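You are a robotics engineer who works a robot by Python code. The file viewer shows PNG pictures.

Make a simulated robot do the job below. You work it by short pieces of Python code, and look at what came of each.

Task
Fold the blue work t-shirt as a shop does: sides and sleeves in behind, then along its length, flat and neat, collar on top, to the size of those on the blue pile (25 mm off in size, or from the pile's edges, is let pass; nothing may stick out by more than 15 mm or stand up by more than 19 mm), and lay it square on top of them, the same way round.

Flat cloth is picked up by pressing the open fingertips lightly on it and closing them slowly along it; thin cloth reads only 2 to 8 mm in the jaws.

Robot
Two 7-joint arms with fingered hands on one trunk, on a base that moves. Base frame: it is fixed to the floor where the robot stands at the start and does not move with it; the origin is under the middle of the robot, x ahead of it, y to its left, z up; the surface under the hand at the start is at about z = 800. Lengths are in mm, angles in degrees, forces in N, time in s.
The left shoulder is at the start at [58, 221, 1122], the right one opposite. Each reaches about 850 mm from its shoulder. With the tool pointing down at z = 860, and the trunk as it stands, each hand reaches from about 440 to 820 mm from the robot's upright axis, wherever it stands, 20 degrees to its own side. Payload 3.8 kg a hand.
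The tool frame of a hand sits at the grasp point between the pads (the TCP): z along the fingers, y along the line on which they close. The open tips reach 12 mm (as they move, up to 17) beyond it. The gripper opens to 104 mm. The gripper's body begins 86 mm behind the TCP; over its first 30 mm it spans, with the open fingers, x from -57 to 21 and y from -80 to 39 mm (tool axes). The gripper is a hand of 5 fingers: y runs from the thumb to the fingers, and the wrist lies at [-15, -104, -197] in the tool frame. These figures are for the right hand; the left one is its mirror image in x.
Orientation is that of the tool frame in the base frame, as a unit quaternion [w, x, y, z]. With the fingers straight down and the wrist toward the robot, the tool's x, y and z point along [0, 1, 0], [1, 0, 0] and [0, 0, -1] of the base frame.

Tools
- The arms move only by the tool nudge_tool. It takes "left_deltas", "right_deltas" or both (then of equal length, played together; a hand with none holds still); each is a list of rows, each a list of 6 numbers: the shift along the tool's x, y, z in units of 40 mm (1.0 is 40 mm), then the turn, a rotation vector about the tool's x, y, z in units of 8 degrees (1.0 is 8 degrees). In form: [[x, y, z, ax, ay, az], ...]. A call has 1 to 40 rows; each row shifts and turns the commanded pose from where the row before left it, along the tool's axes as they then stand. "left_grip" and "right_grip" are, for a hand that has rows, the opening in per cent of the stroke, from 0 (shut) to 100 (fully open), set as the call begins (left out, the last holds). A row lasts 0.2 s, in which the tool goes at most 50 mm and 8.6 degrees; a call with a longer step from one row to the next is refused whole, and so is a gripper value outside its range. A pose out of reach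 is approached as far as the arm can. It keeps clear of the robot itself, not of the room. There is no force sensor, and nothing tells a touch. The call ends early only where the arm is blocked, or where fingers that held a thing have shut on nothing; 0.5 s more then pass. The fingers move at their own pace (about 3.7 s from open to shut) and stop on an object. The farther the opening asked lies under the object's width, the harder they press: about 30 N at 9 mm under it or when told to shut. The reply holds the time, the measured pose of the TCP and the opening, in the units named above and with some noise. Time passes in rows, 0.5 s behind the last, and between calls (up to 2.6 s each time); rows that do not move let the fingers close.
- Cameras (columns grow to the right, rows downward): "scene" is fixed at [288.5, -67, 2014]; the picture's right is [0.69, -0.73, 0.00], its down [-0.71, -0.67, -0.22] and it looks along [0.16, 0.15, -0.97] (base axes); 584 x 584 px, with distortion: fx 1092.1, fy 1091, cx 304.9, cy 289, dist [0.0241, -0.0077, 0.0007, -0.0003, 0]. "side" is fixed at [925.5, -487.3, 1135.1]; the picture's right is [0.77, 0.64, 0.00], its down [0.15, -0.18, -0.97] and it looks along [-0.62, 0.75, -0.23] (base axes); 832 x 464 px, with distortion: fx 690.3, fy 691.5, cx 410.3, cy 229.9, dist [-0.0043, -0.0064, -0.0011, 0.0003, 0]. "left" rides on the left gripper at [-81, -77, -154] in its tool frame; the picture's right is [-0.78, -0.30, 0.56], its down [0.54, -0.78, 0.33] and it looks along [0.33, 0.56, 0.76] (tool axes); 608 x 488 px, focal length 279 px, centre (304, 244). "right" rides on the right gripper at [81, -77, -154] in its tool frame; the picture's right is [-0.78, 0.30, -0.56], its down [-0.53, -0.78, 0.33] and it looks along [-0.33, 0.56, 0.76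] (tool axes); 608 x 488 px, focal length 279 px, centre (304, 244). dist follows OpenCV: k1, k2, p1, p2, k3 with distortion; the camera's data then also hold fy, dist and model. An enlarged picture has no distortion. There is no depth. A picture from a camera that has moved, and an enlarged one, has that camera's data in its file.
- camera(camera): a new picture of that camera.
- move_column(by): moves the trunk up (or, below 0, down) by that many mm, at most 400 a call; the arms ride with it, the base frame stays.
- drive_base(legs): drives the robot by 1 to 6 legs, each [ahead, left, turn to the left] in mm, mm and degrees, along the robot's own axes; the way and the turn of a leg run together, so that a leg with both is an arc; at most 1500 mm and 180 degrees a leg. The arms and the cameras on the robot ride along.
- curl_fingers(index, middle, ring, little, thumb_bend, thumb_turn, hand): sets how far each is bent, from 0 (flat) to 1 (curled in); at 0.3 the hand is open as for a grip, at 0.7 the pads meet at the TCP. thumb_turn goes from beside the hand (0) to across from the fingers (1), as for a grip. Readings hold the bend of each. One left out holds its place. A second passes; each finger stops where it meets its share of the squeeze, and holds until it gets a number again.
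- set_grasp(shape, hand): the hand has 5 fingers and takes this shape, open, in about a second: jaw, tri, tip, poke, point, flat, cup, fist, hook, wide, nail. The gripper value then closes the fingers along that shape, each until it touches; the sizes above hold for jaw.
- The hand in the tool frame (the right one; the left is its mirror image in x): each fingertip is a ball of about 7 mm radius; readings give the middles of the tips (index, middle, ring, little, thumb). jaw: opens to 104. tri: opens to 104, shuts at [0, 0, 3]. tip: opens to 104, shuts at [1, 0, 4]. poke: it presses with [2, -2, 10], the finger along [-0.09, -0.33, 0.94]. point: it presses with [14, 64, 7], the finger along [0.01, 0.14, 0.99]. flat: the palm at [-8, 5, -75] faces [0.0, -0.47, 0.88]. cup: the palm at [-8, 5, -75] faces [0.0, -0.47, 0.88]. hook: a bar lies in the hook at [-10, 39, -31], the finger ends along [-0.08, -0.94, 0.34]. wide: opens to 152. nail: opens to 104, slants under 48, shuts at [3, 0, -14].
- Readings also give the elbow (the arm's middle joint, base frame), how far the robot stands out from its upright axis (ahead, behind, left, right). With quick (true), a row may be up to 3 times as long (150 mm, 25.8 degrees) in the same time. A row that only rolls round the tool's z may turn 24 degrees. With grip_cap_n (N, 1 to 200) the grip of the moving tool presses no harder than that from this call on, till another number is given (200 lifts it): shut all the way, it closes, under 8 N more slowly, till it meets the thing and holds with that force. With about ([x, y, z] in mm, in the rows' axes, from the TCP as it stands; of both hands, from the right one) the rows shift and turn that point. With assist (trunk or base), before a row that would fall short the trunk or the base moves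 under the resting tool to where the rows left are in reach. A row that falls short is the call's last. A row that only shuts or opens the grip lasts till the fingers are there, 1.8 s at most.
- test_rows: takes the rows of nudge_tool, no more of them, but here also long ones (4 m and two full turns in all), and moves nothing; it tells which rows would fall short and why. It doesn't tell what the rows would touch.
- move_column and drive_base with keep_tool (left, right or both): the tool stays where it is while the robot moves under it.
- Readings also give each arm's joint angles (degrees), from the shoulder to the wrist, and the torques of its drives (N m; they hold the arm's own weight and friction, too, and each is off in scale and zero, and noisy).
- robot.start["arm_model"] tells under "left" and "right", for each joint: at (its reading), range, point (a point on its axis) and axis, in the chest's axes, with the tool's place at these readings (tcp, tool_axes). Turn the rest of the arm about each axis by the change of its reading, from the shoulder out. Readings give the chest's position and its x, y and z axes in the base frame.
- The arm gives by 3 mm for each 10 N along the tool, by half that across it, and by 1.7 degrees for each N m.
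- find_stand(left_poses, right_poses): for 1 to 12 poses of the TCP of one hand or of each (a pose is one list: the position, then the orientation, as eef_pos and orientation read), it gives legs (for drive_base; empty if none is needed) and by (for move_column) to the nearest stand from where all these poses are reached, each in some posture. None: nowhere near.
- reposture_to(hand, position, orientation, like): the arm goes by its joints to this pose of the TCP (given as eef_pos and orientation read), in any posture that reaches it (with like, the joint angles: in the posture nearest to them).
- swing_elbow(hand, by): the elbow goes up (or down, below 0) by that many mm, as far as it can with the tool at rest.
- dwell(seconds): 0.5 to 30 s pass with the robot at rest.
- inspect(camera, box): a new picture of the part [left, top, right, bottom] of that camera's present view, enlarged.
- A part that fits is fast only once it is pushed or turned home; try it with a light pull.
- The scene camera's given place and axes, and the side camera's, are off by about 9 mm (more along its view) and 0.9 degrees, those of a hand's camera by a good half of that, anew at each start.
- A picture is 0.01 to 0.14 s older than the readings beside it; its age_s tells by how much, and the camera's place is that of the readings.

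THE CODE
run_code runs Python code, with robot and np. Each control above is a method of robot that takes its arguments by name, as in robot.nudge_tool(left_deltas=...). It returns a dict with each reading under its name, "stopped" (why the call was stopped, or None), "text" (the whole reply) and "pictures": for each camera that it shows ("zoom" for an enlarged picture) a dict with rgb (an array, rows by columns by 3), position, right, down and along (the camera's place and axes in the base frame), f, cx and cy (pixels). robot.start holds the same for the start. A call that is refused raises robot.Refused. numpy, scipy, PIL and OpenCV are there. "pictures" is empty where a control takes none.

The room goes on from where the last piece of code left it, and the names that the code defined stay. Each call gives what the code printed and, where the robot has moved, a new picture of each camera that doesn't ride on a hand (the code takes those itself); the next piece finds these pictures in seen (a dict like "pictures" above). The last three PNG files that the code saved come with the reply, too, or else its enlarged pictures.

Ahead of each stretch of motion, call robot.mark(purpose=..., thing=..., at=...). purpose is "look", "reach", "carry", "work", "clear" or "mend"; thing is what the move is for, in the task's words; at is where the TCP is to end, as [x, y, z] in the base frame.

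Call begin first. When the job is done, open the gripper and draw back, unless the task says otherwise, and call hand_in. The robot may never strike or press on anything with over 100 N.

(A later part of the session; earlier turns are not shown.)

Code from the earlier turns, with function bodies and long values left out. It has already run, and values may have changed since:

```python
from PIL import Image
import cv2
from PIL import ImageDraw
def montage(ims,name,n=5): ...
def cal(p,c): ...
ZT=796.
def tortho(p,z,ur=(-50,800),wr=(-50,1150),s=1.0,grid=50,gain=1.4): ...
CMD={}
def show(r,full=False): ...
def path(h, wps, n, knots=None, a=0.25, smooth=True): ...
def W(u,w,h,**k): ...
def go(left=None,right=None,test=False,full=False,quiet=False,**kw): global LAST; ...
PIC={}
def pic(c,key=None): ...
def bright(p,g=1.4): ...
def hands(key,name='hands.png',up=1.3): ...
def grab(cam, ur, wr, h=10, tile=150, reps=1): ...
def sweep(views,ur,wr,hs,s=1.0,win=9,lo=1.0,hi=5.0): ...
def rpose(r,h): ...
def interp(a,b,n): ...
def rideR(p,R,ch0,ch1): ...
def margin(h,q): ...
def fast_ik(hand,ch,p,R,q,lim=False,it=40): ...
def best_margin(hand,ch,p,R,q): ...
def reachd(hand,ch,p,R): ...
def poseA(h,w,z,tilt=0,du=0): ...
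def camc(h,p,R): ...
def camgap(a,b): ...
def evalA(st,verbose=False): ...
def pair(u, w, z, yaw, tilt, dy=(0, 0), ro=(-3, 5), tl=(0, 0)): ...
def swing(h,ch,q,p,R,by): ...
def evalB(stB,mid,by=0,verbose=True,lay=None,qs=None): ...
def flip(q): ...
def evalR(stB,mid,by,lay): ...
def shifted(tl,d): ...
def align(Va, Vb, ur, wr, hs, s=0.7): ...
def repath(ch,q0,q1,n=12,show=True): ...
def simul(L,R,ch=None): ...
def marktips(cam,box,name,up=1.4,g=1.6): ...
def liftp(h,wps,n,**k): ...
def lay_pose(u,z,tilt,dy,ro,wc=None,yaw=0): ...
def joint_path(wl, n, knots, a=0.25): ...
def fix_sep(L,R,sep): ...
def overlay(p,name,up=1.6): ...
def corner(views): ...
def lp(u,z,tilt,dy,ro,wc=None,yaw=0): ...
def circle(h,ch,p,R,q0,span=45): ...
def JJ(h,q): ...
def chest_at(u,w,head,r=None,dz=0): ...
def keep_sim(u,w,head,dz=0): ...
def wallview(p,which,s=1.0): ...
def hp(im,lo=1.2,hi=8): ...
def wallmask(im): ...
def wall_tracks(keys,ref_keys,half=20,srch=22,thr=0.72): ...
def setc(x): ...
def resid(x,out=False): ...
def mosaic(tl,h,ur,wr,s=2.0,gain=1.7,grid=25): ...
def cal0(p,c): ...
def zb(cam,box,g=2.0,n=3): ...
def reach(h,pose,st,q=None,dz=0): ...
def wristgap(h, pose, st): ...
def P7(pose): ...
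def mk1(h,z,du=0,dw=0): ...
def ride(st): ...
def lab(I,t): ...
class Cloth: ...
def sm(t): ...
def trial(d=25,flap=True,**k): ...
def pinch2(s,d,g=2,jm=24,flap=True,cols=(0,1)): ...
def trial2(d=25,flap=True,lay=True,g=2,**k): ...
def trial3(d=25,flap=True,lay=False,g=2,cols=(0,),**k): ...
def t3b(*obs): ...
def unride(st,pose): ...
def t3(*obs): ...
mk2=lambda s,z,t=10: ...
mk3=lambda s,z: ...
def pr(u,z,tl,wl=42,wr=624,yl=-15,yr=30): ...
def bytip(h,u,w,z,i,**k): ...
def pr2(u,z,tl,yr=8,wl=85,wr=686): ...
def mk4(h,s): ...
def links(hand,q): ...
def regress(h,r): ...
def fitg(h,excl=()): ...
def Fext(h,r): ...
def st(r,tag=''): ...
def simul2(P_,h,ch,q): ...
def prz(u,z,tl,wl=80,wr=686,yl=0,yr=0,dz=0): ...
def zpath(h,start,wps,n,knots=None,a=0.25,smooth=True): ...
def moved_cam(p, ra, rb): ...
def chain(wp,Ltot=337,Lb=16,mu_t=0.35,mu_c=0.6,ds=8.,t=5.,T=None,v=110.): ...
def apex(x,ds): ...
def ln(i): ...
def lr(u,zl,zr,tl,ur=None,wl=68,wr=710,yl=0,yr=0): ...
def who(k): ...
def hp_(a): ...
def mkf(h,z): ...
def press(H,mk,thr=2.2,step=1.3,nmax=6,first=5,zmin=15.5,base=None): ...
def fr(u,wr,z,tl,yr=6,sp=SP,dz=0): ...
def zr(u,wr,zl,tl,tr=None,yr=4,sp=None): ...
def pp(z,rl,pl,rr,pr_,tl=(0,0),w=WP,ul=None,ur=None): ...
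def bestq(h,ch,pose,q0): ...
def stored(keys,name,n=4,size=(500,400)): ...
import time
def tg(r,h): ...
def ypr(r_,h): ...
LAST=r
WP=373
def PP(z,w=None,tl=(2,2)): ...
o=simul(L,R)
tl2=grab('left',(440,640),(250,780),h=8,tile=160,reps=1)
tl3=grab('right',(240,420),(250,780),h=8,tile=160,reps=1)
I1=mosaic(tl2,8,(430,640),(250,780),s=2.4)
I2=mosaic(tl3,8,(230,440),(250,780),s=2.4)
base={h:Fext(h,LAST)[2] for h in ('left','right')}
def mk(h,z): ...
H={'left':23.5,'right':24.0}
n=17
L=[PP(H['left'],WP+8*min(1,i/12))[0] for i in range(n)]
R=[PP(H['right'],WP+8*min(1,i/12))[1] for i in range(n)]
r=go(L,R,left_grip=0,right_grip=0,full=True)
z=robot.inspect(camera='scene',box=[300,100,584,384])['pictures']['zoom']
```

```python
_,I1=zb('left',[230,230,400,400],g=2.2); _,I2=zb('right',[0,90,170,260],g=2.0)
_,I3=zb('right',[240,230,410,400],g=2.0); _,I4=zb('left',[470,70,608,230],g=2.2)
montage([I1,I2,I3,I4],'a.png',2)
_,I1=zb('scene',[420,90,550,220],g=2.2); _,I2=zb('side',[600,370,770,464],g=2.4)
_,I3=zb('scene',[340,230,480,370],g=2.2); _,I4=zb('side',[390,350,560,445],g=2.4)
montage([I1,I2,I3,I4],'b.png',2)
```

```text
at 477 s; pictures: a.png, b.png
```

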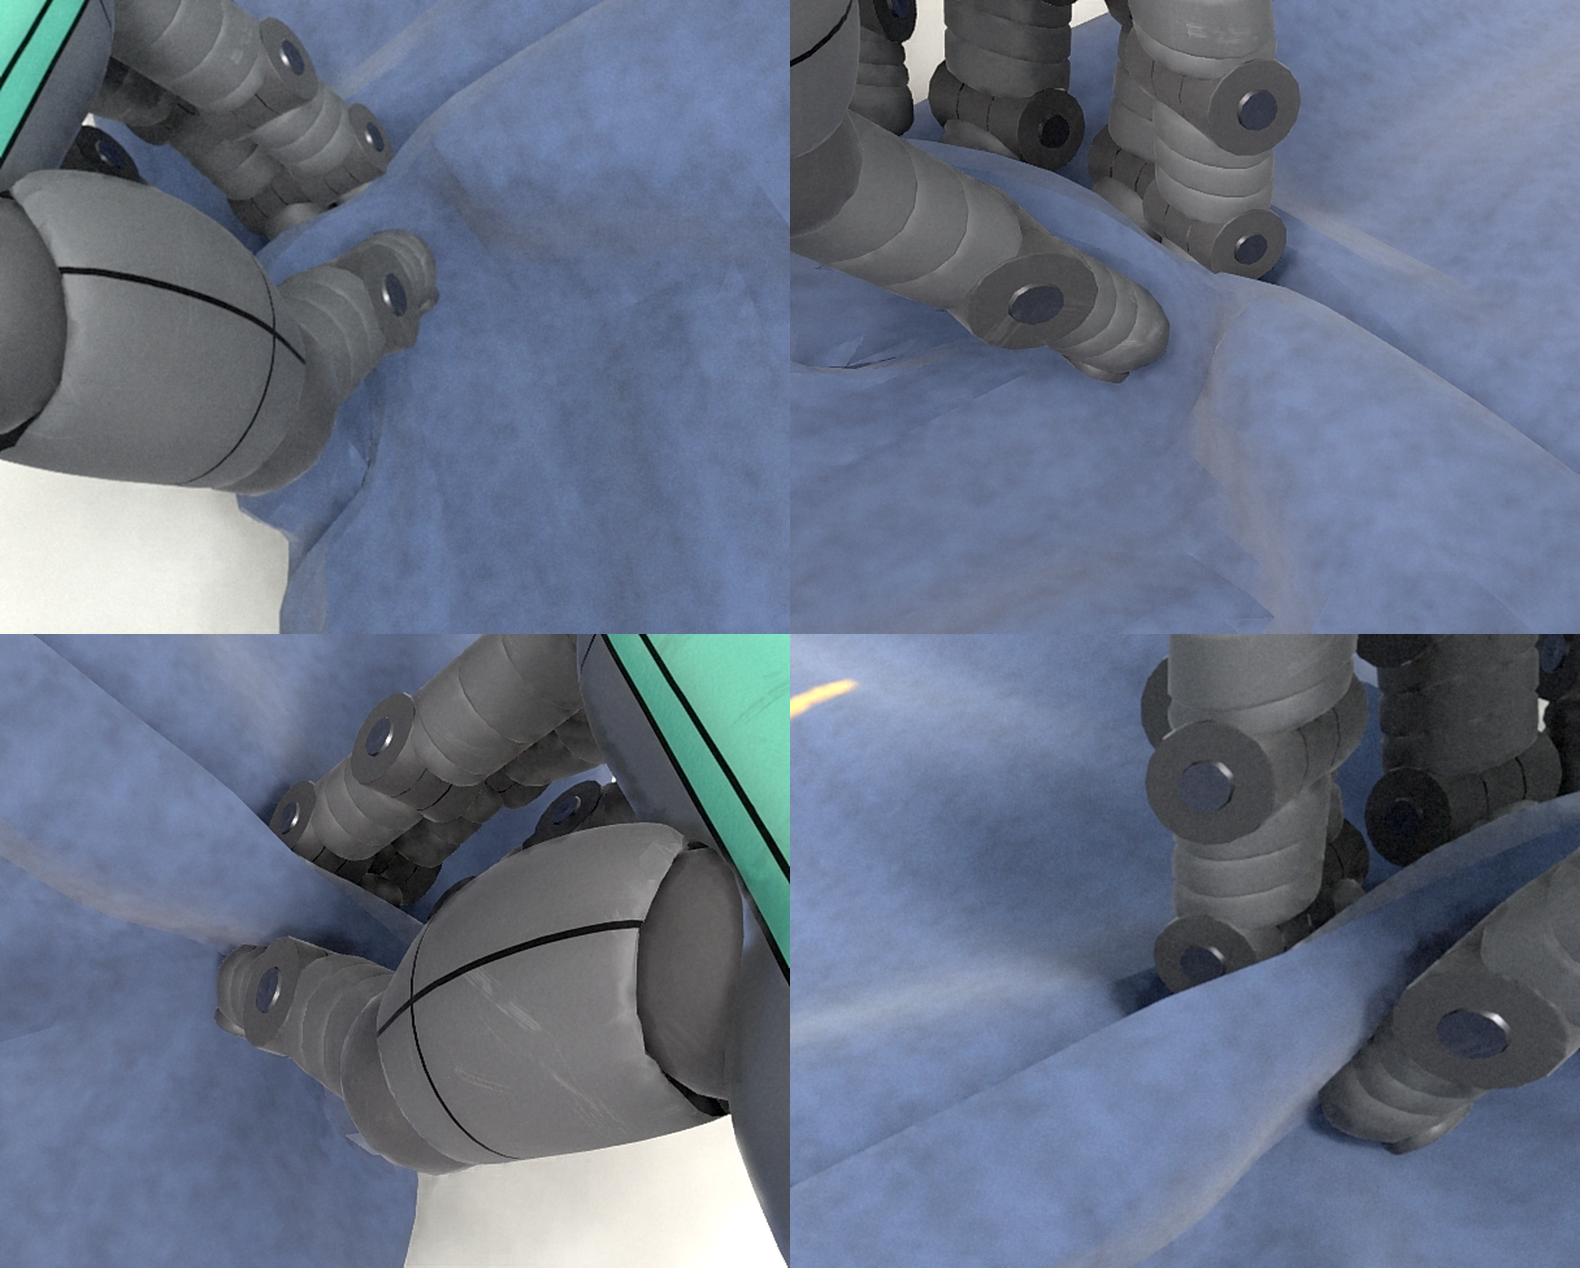

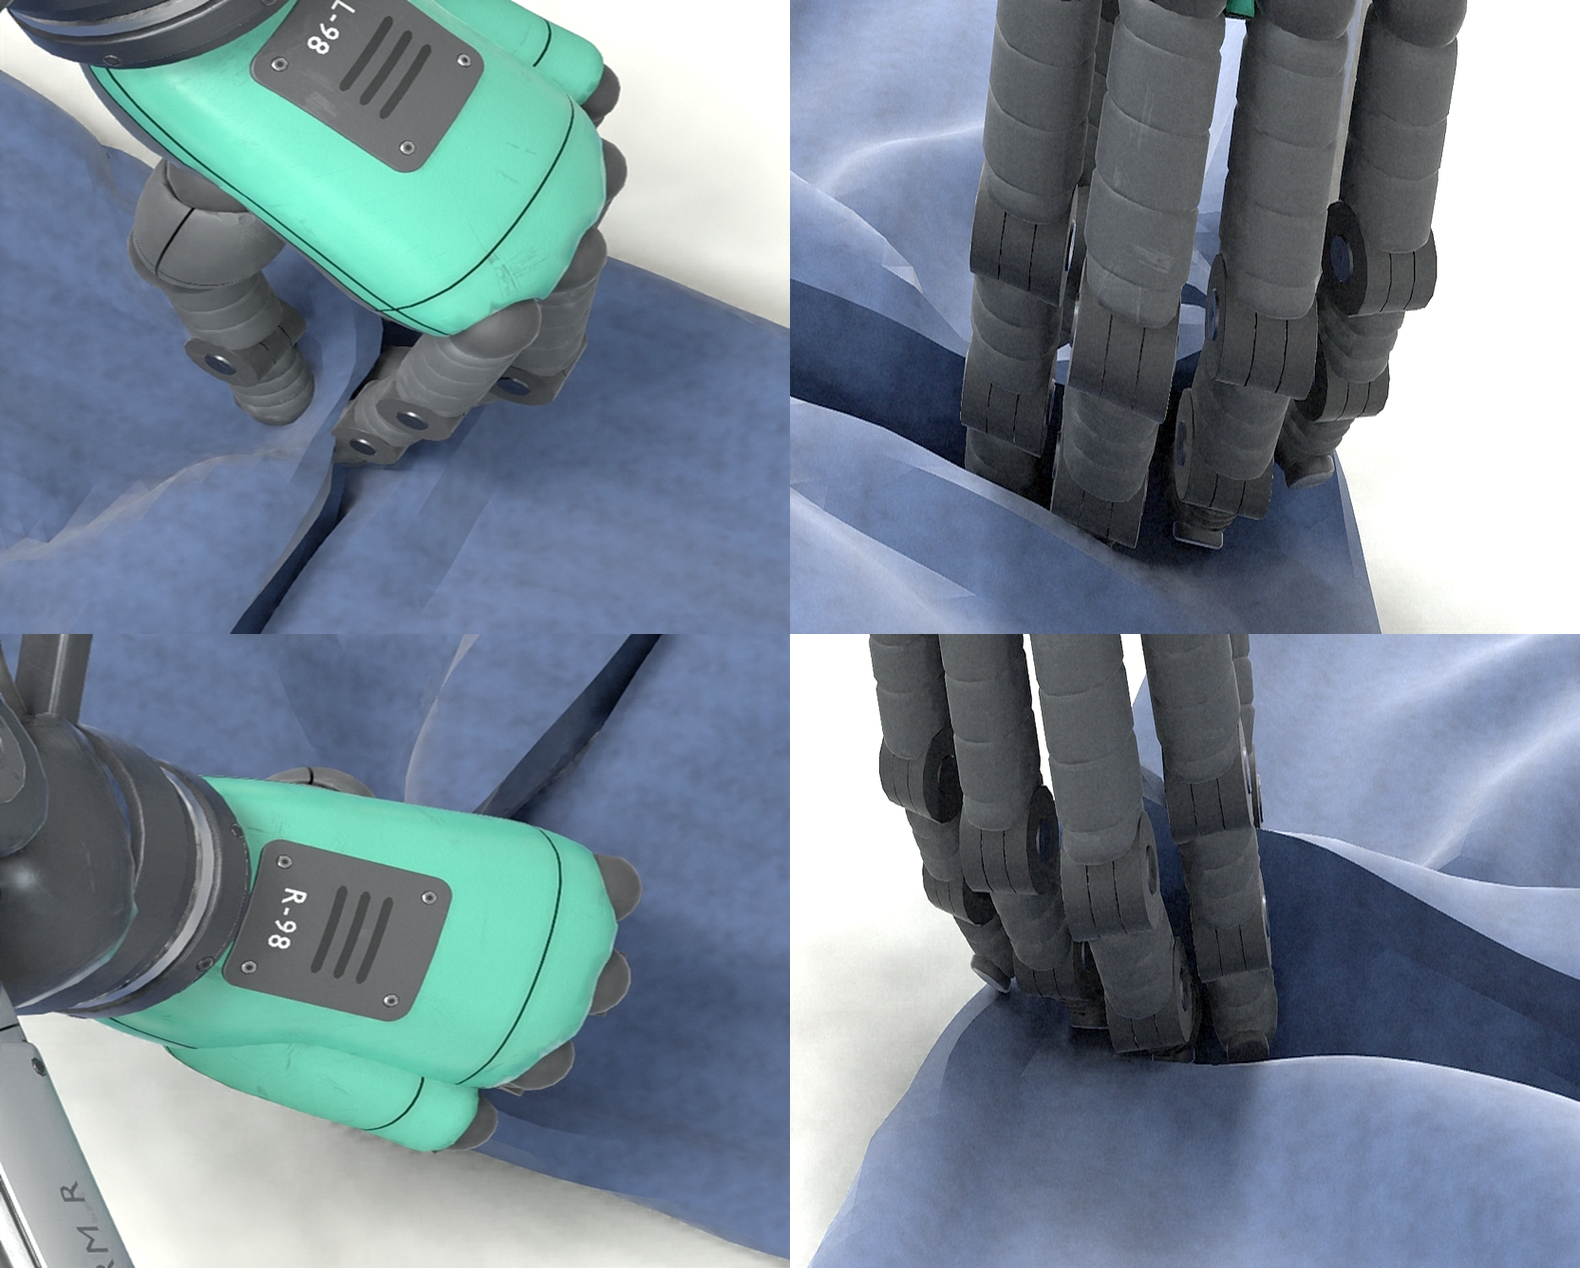

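```python
ur,wr=(270,600),(230,520)
VL=grab('left',ur,wr,h=20,tile=130,reps=3); VR=grab('right',ur,wr,h=20,tile=130,reps=3); VS=grab('scene',ur,wr,h=20,tile=110,reps=3)
hs=np.arange(2,62,1.5)
Hm,Sc,_=sweep([VL,VR],ur,wr,hs,s=1.5,win=4,lo=0.6,hi=3.0)
def hshow(Hm,Sc,ur,wr,s,thr=0.25,lo=0,hi=50,up=2):
    c=cv2.applyColorMap(np.clip((Hm-lo)/(hi-lo)*255,0,255).astype('u1'),cv2.COLORMAP_JET)[...,::-1].copy(); c[Sc<thr]=90
    I=Image.fromarray(c).resize((c.shape[1]*up,c.shape[0]*up),Image.NEAREST); D=ImageDraw.Draw(I); S=s*up
    for u in np.arange(np.ceil(ur[0]/25)*25,ur[1],25):
        for w in np.arange(np.ceil(wr[0]/25)*25,wr[1],25):
            i,j=int((ur[1]-u)*s),int((w-wr[0])*s)
            if i<Hm.shape[0] and j<Hm.shape[1] and Sc[i,j]>thr: D.text(((w-wr[0])*S-5,(ur[1]-u)*S-5),'%d'%Hm[i,j],fill=(0,0,0))
        D.text((1,(ur[1]-u)*S-5),str(int(u)),fill=(255,255,255))
    for w in np.arange(np.ceil(wr[0]/25)*25,wr[1],25): D.text(((w-wr[0])*S-8,1),str(int(w)),fill=(255,255,255))
    return I
I1=hshow(Hm,Sc,ur,wr,1.5,thr=0.3)
I2=mosaic(VS,12,ur,wr,s=3.0)
montage([I1,I2],'a.png',2)
montage([mosaic(VL,12,ur,wr,s=3.0),mosaic(VR,12,ur,wr,s=3.0)],'b.png',2)
tortho(cal(pic('scene'),'scene'),ZT+8,ur=(200,660),wr=(0,700),s=1.8).save('c.png')
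```

```text
at 477 s; pictures: a.png, b.png, c.png
```

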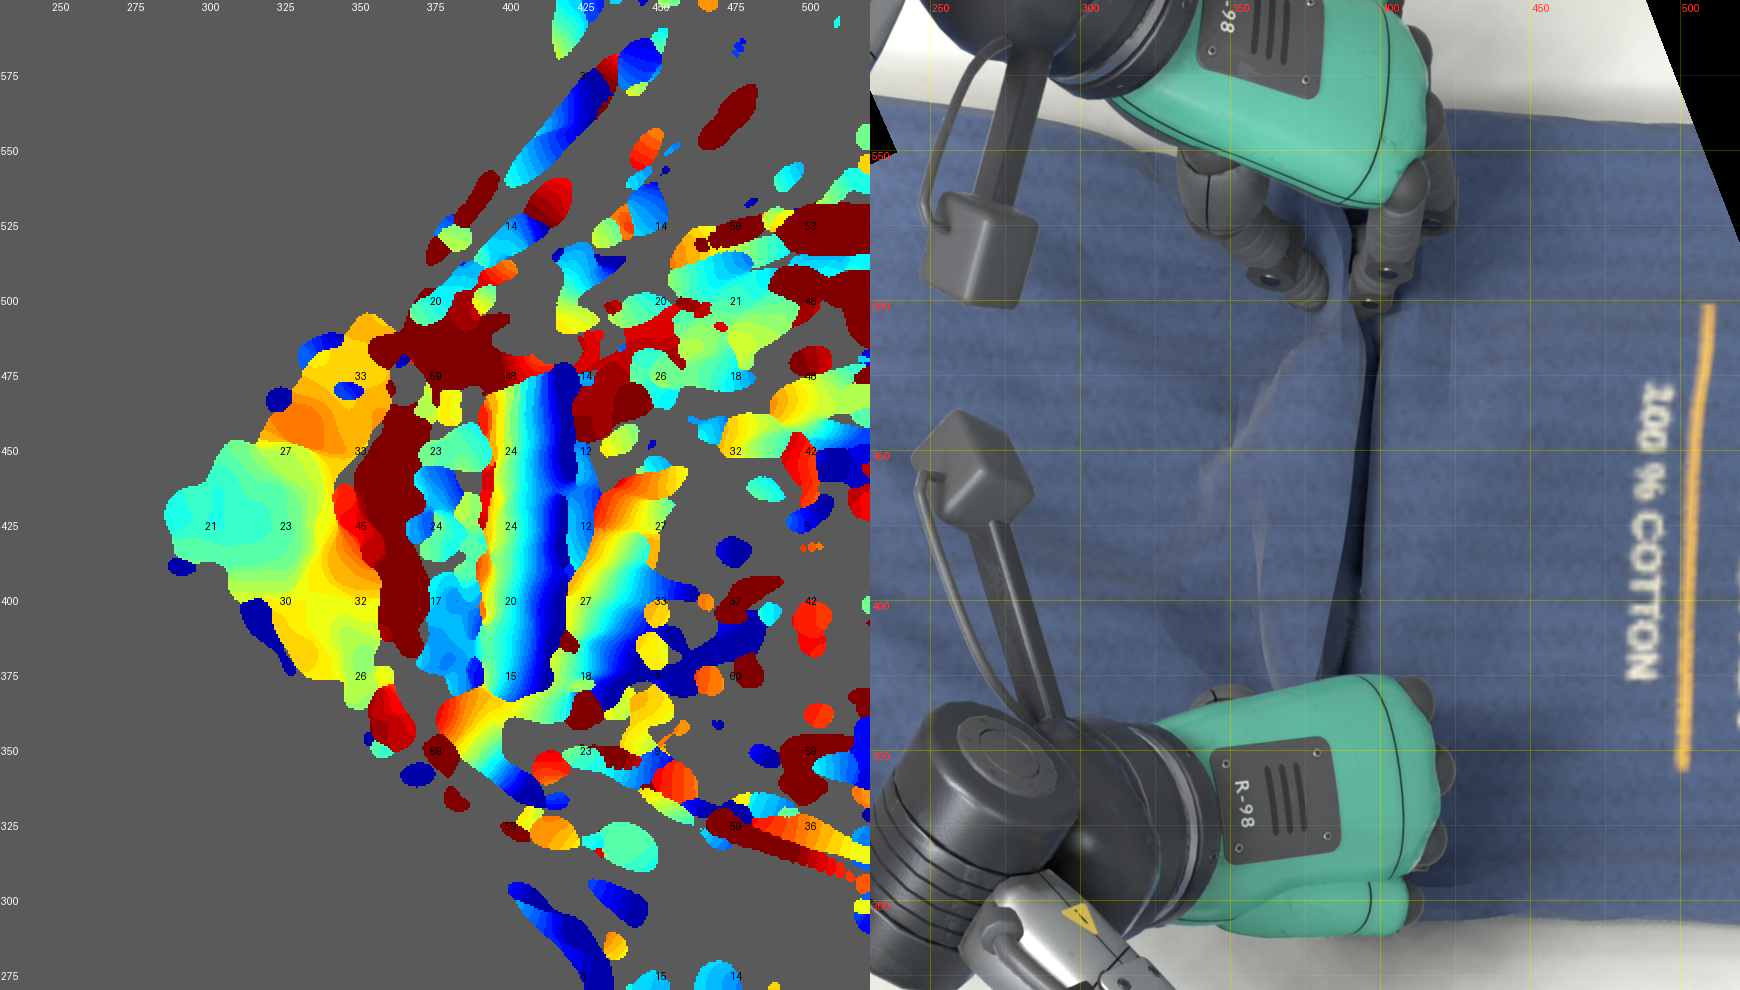

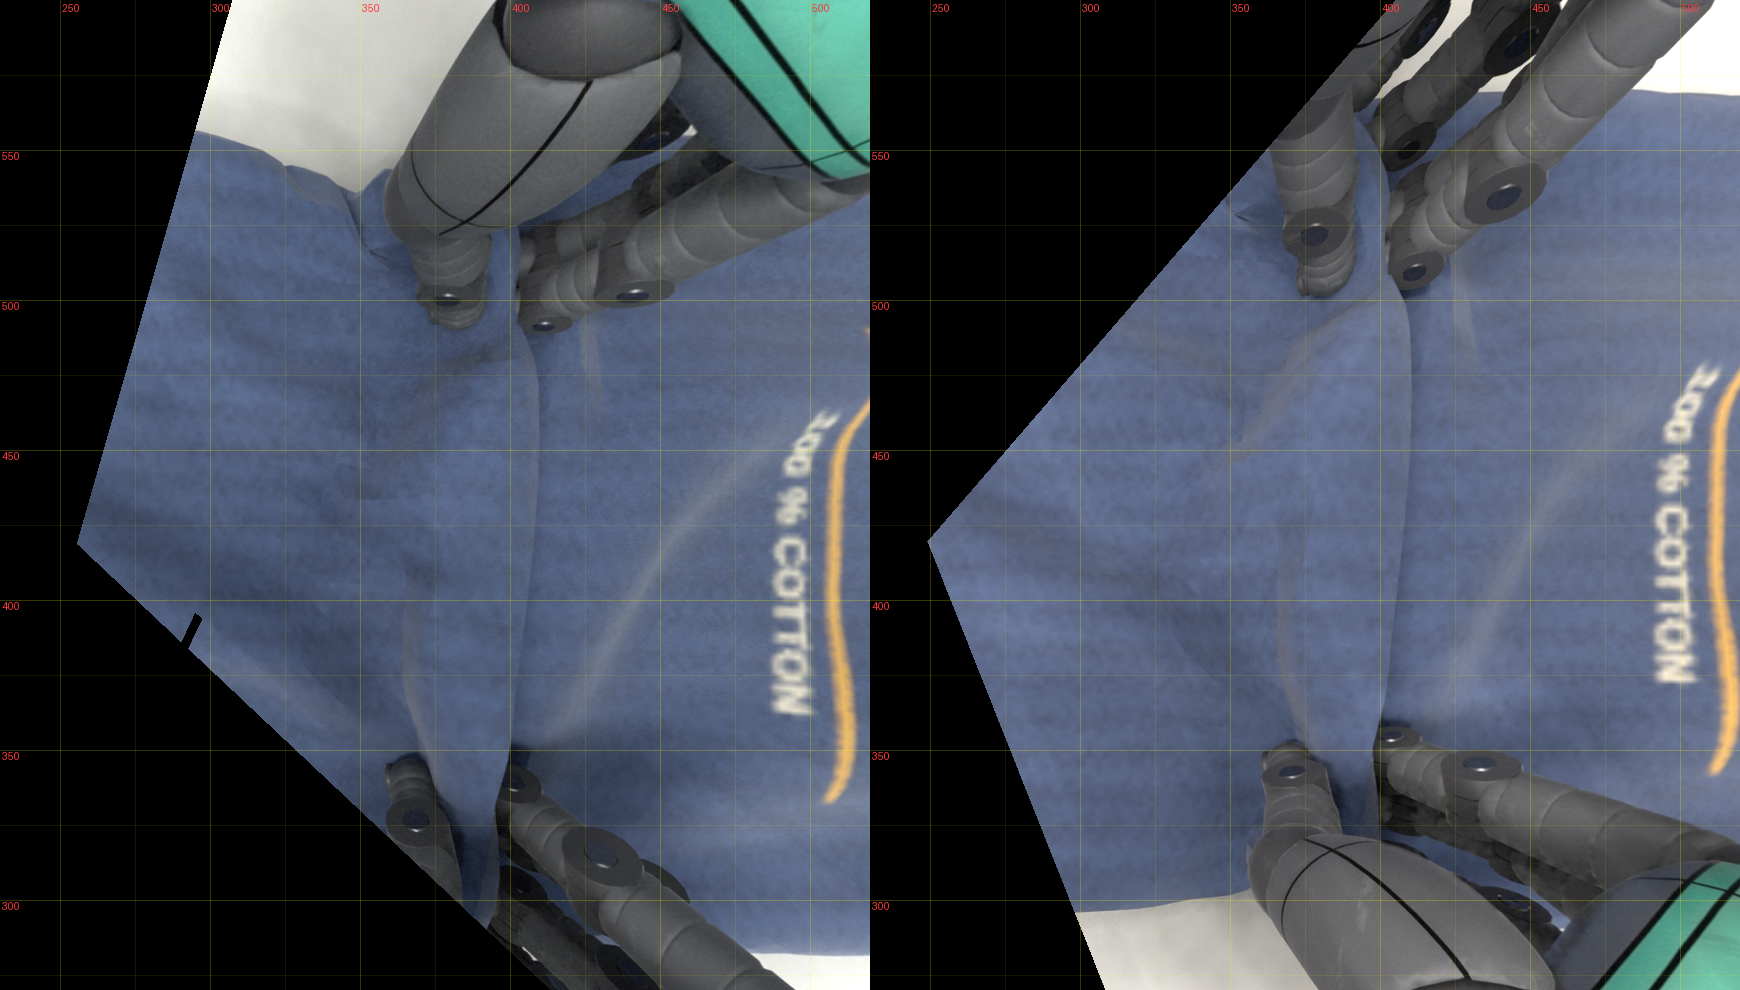

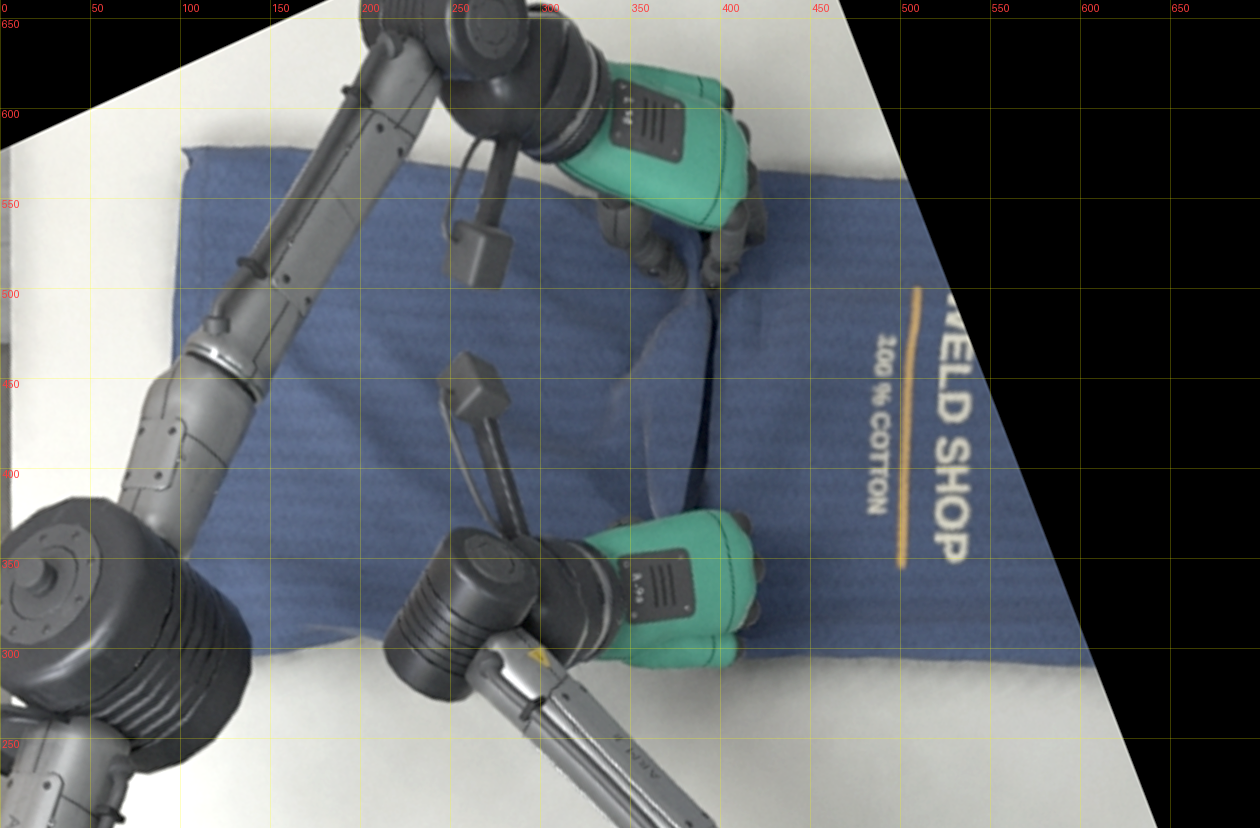

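```python
t0=time.time(); ims=[]
for d,Lb in ((55,14),(55,17)):
    c_,o,im=trial2(d=d,f0=133,g=3,Lb=Lb,flap=False); print(d,Lb,o,round(time.time()-t0)); ims+=list(im)
montage(ims,'a.png',2)
# calibrate the two-camera stereo on the flat state, and compare with the present one
def asview(p,c):
    z=cal(p,c); z['g']=p['rgb'].astype('f4').mean(2); return [z]
out=[]
for key in ('j3','j4'):
    Hm,Sc,_=sweep([asview(PIC[key,'left'],'left'),asview(PIC[key,'right'],'right')],(330,520),(240,400),np.arange(-10,62,1.5),s=1.5,win=6,lo=1.0,hi=4.0)
    out.append(hshow(Hm,Sc,(330,520),(240,400),1.5,thr=0.25))
montage(out,'b.png',2)
```

```text
55 14 (58, [133, 133, 133, 133, 133, 133], [150, 119, 90, 112, 129, 141], [180, 153, 89, 129, 148, 147], 42) 24
55 17 (58, [133, 133, 133, 133, 133, 133], [116, 113, 118, 127, 149, 169], [127, 105, 122, 134, 168, 195], 41) 47
at 477 s; pictures: a.png, b.png
```

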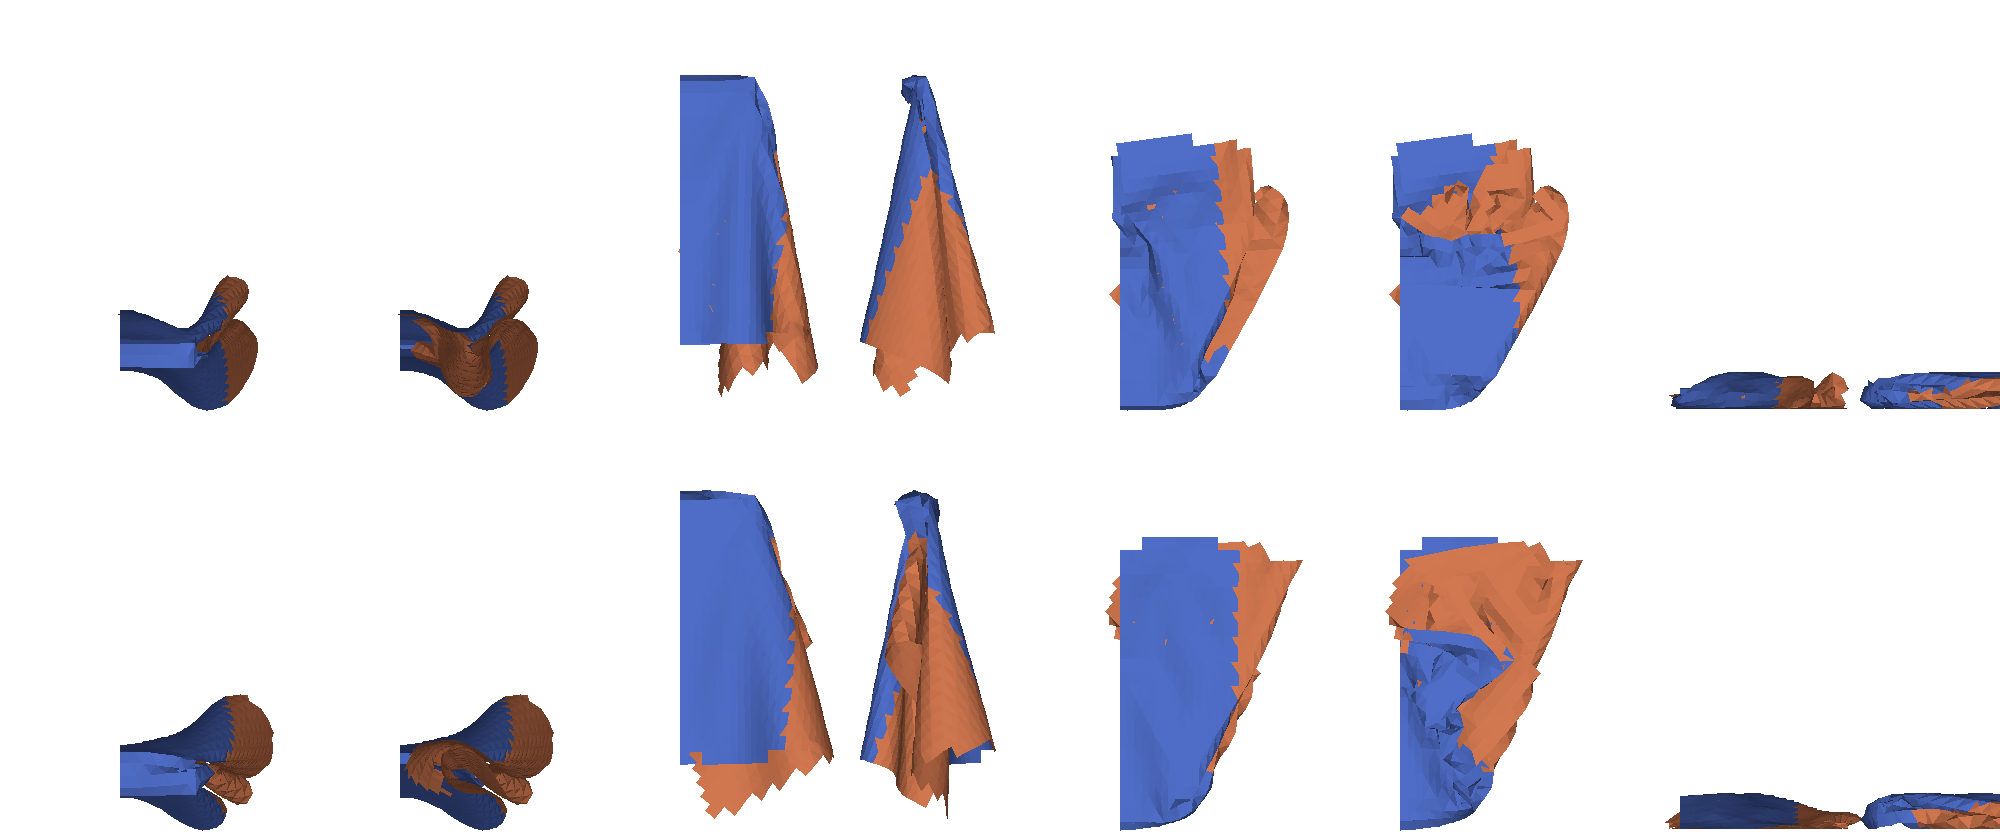

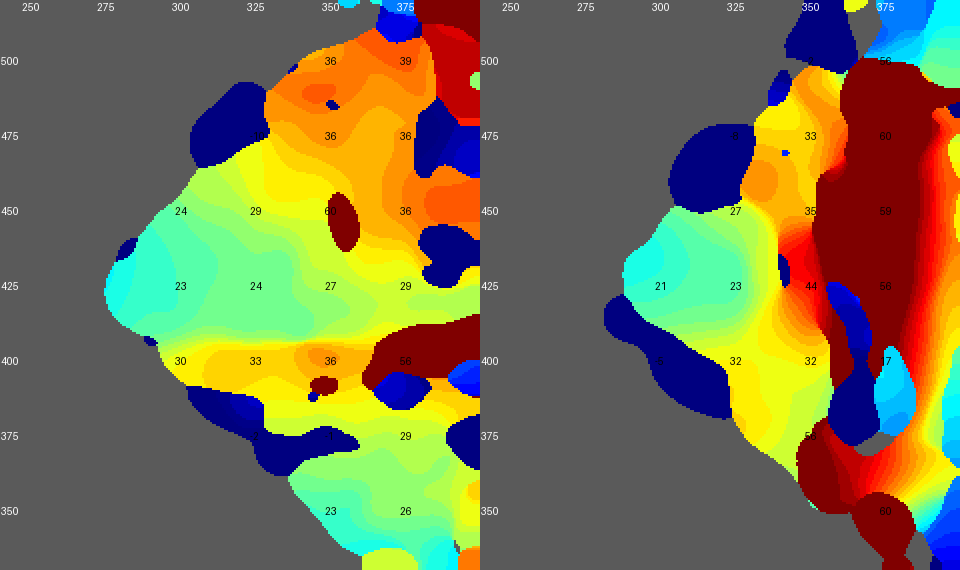

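```python
a,b=PP(62,WP+4)
robot.mark(purpose='mend',thing='blue work t-shirt',at=[float(x) for x in a[0]])
zs=[21,23,24,25,27,31,37,44,51,57,61,62]
L=[PP(z,WP+8-4*i/11)[0] for i,z in enumerate(zs)]; R=[PP(z,WP+8-4*i/11)[1] for i,z in enumerate(zs)]
r=go(L,R,left_grip=96,right_grip=76,full=True); st(r)
hands('j5'); pic('side','j5'); pic('scene','j5')
z=robot.inspect(camera='side',box=[380,280,760,464])['pictures']['zoom']; bright(z,1.8).save('a.png')
tortho(cal(pic('scene'),'scene'),ZT+8,ur=(200,660),wr=(0,700),s=1.8).save('c.png')
```

```text
t 480.5 stopped None base [-188.2  230.3] -31.9 chest z 1133.1
left [502.2 377.2  62.1] w=99.1 elbow [258. 108. 262.] err [-0.8  1.2  0.1] rot [-0.1  0.2  0.3]
   q [81.0, 27.9, -54.4, 35.1, 96.2, -76.8, -61.7] tq [17.94, 2.2, 4.74, 4.07, 0.64, 0.37, -0.05] 
   tips [[-5.9, 56.8, 2.6], [10.3, 57.5, 4.3], [27.6, 57.0, 0.1], [42.6, 54.0, -17.1], [-1.0, -58.0, 2.1]] bend [0.32, 0.32, 0.32, 0.33, 0.31, 0.97]
right [348.6 378.7  61.7] w=78.3 elbow [ 22. 486. 258.] err [-0.4  0.7 -0.3] rot [ 0.1 -0.   0.1]
   q [83.4, -16.6, -86.3, 60.3, 33.8, -103.6, 127.8] tq [13.78, -2.55, 6.15, 1.98, -0.65, -0.23, 0.01] 
   tips [[5.6, 47.1, 4.1], [-11.1, 47.2, 4.1], [-26.6, 46.8, -0.2], [-42.1, 44.2, -13.2], [-0.4, -47.8, 2.6]] bend [0.39, 0.4, 0.39, 0.43, 0.41, 0.99]
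 t 480.5 stop None | l [502.2 377.2  62.1] err [-1.  1.  0.] F [-0.6 -0.4 -0.4] w 99.1 | r [348.6 378.7  61.7] err [-0.  1. -0.] F [ 0.4  0.1 -0.8] w 78.3
at 480 s; pictures: scene, side, hands.png, a.png, c.png
```

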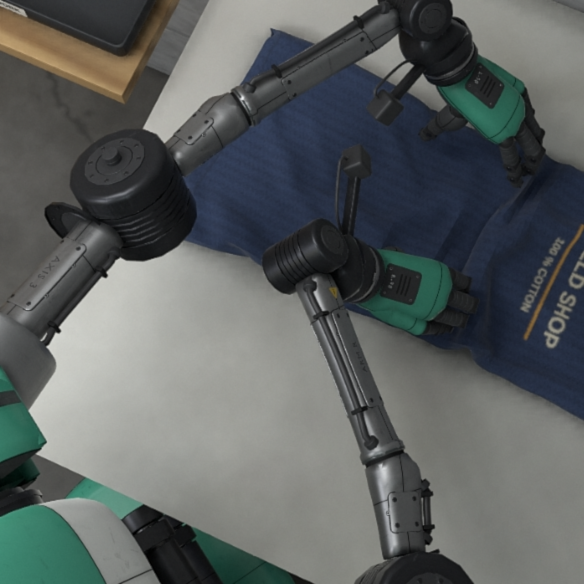

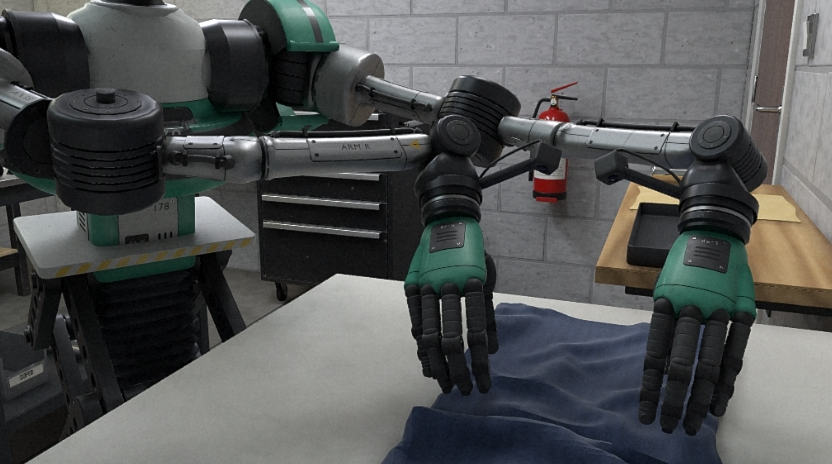

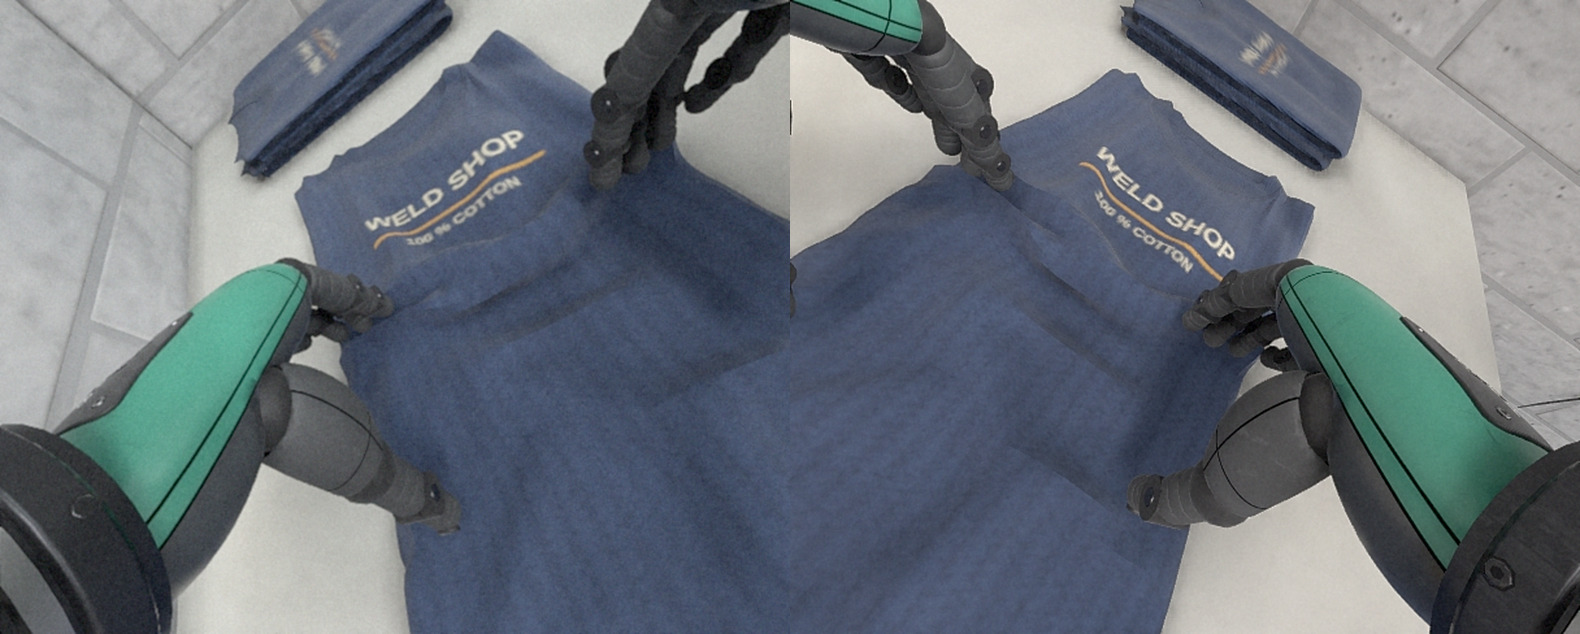

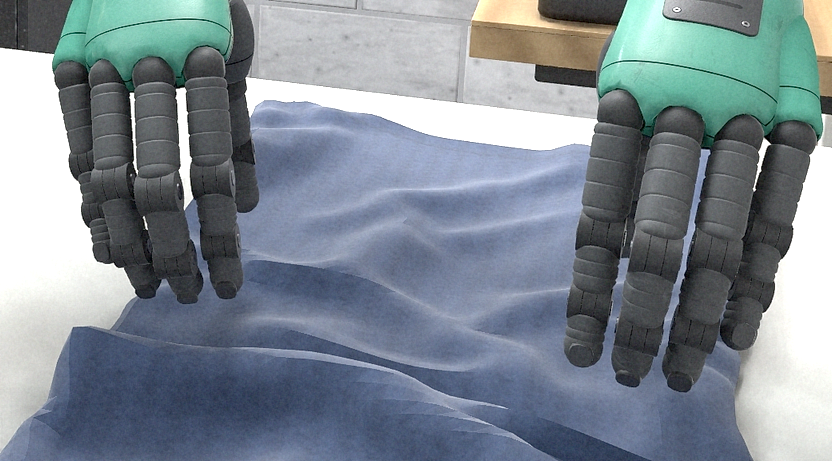

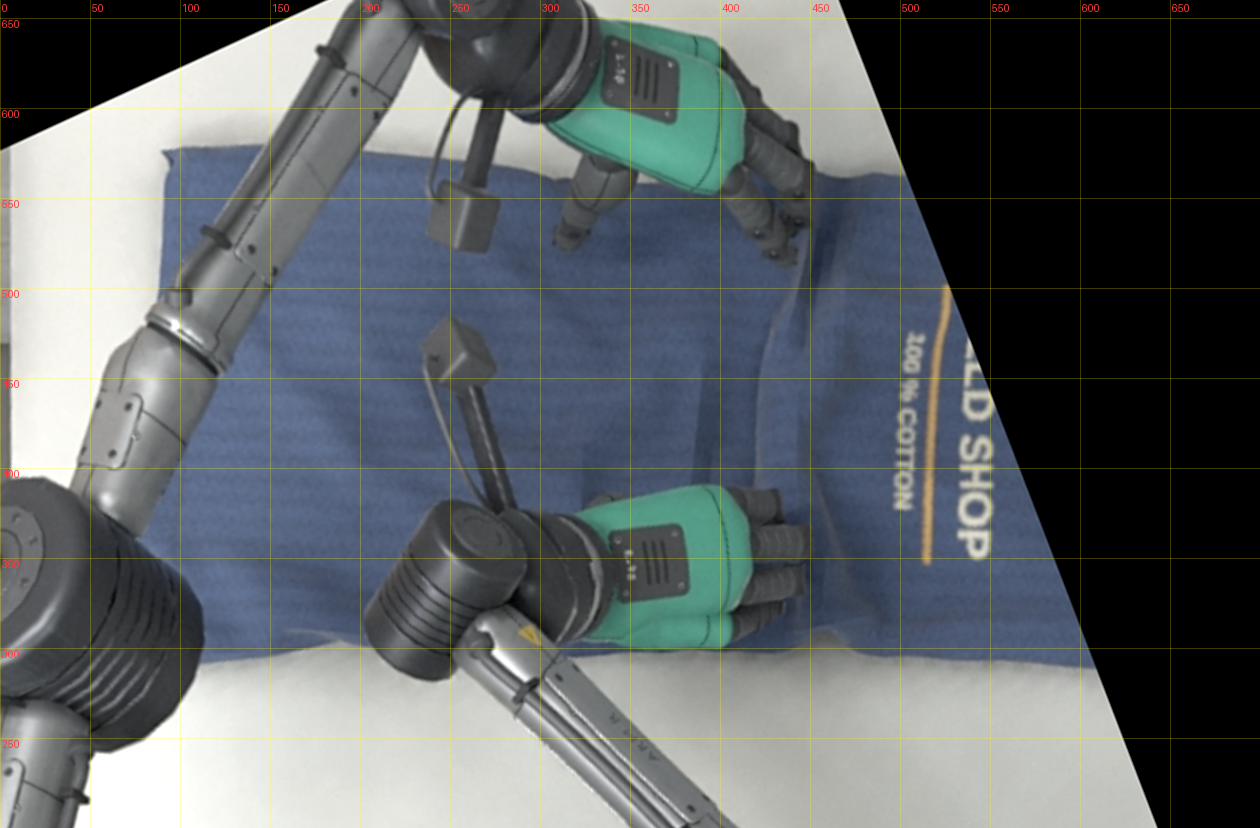

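```python
def wristp(h,p,R): return p+R@np.array([-15 if h=='right' else 15,-104,-197.])
L=path('left',[W(492,275,62,yaw=-86,roll=-5,tilt=2),W(455,185,55,yaw=-52,roll=-2,tilt=2),W(437,160,30,yaw=-30,tilt=1.5)],16,a=0.3)
o=simul(L,None)
print([round(camgap(x,CMD['right'])) for x in L]); print([round(np.linalg.norm(camc('left',*x)-wristp('right',*CMD['right']))) for x in L])
print(np.array([x[2] for x in o['left']])[::3].round())
L2=zpath('left',L[-1],[W(437,160,20,yaw=-30,tilt=1.5),W(440.5,84,20,yaw=-30,tilt=1.5)],8)
o=simul(L+L2,None)
go(L+L2,None,test=True)
tl2=grab('left',(440,640),(450,780),h=8,tile=160,reps=1)
tl3=grab('right',(240,420),(450,780),h=8,tile=160,reps=1)
I1=mosaic(tl2,10,(410,620),(250,780),s=2.4); I2=mosaic(tl3,10,(230,440),(250,780),s=2.4); montage([I1,I2],'a.png',1)
```

```text
left max err 0.2 min margin 30 end q [ 47.  88. -55. 114.  56. -43.  42.] elbow [ 158. -161.  313.] max elbow w 102
[58, 58, 60, 67, 79, 92, 101, 109, 118, 126, 130, 129, 127, 125, 124, 123]
[165, 163, 162, 161, 161, 162, 158, 150, 144, 138, 131, 123, 116, 112, 109, 108]
[[ 258.  102.  260.]
 [ 255.   40.  246.]
 [ 234.  -39.  243.]
 [ 188. -127.  278.]
 [ 161. -159.  312.]
 [ 158. -161.  313.]]
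left max err 0.3 min margin 30 end q [ 44.  99. -59. 112.  66. -29.  33.] elbow [ 130. -180.  357.] max elbow w 102
every row is in reach
left fingertips at the last pose, as now bent (base frame): [[633.0, 322.0, 814.0], [636.0, 339.0, 813.0], [640.0, 356.0, 817.0], [639.0, 371.0, 834.0], [521.0, 351.0, 812.0]]
at 480 s; pictures: scene, side, a.png
```

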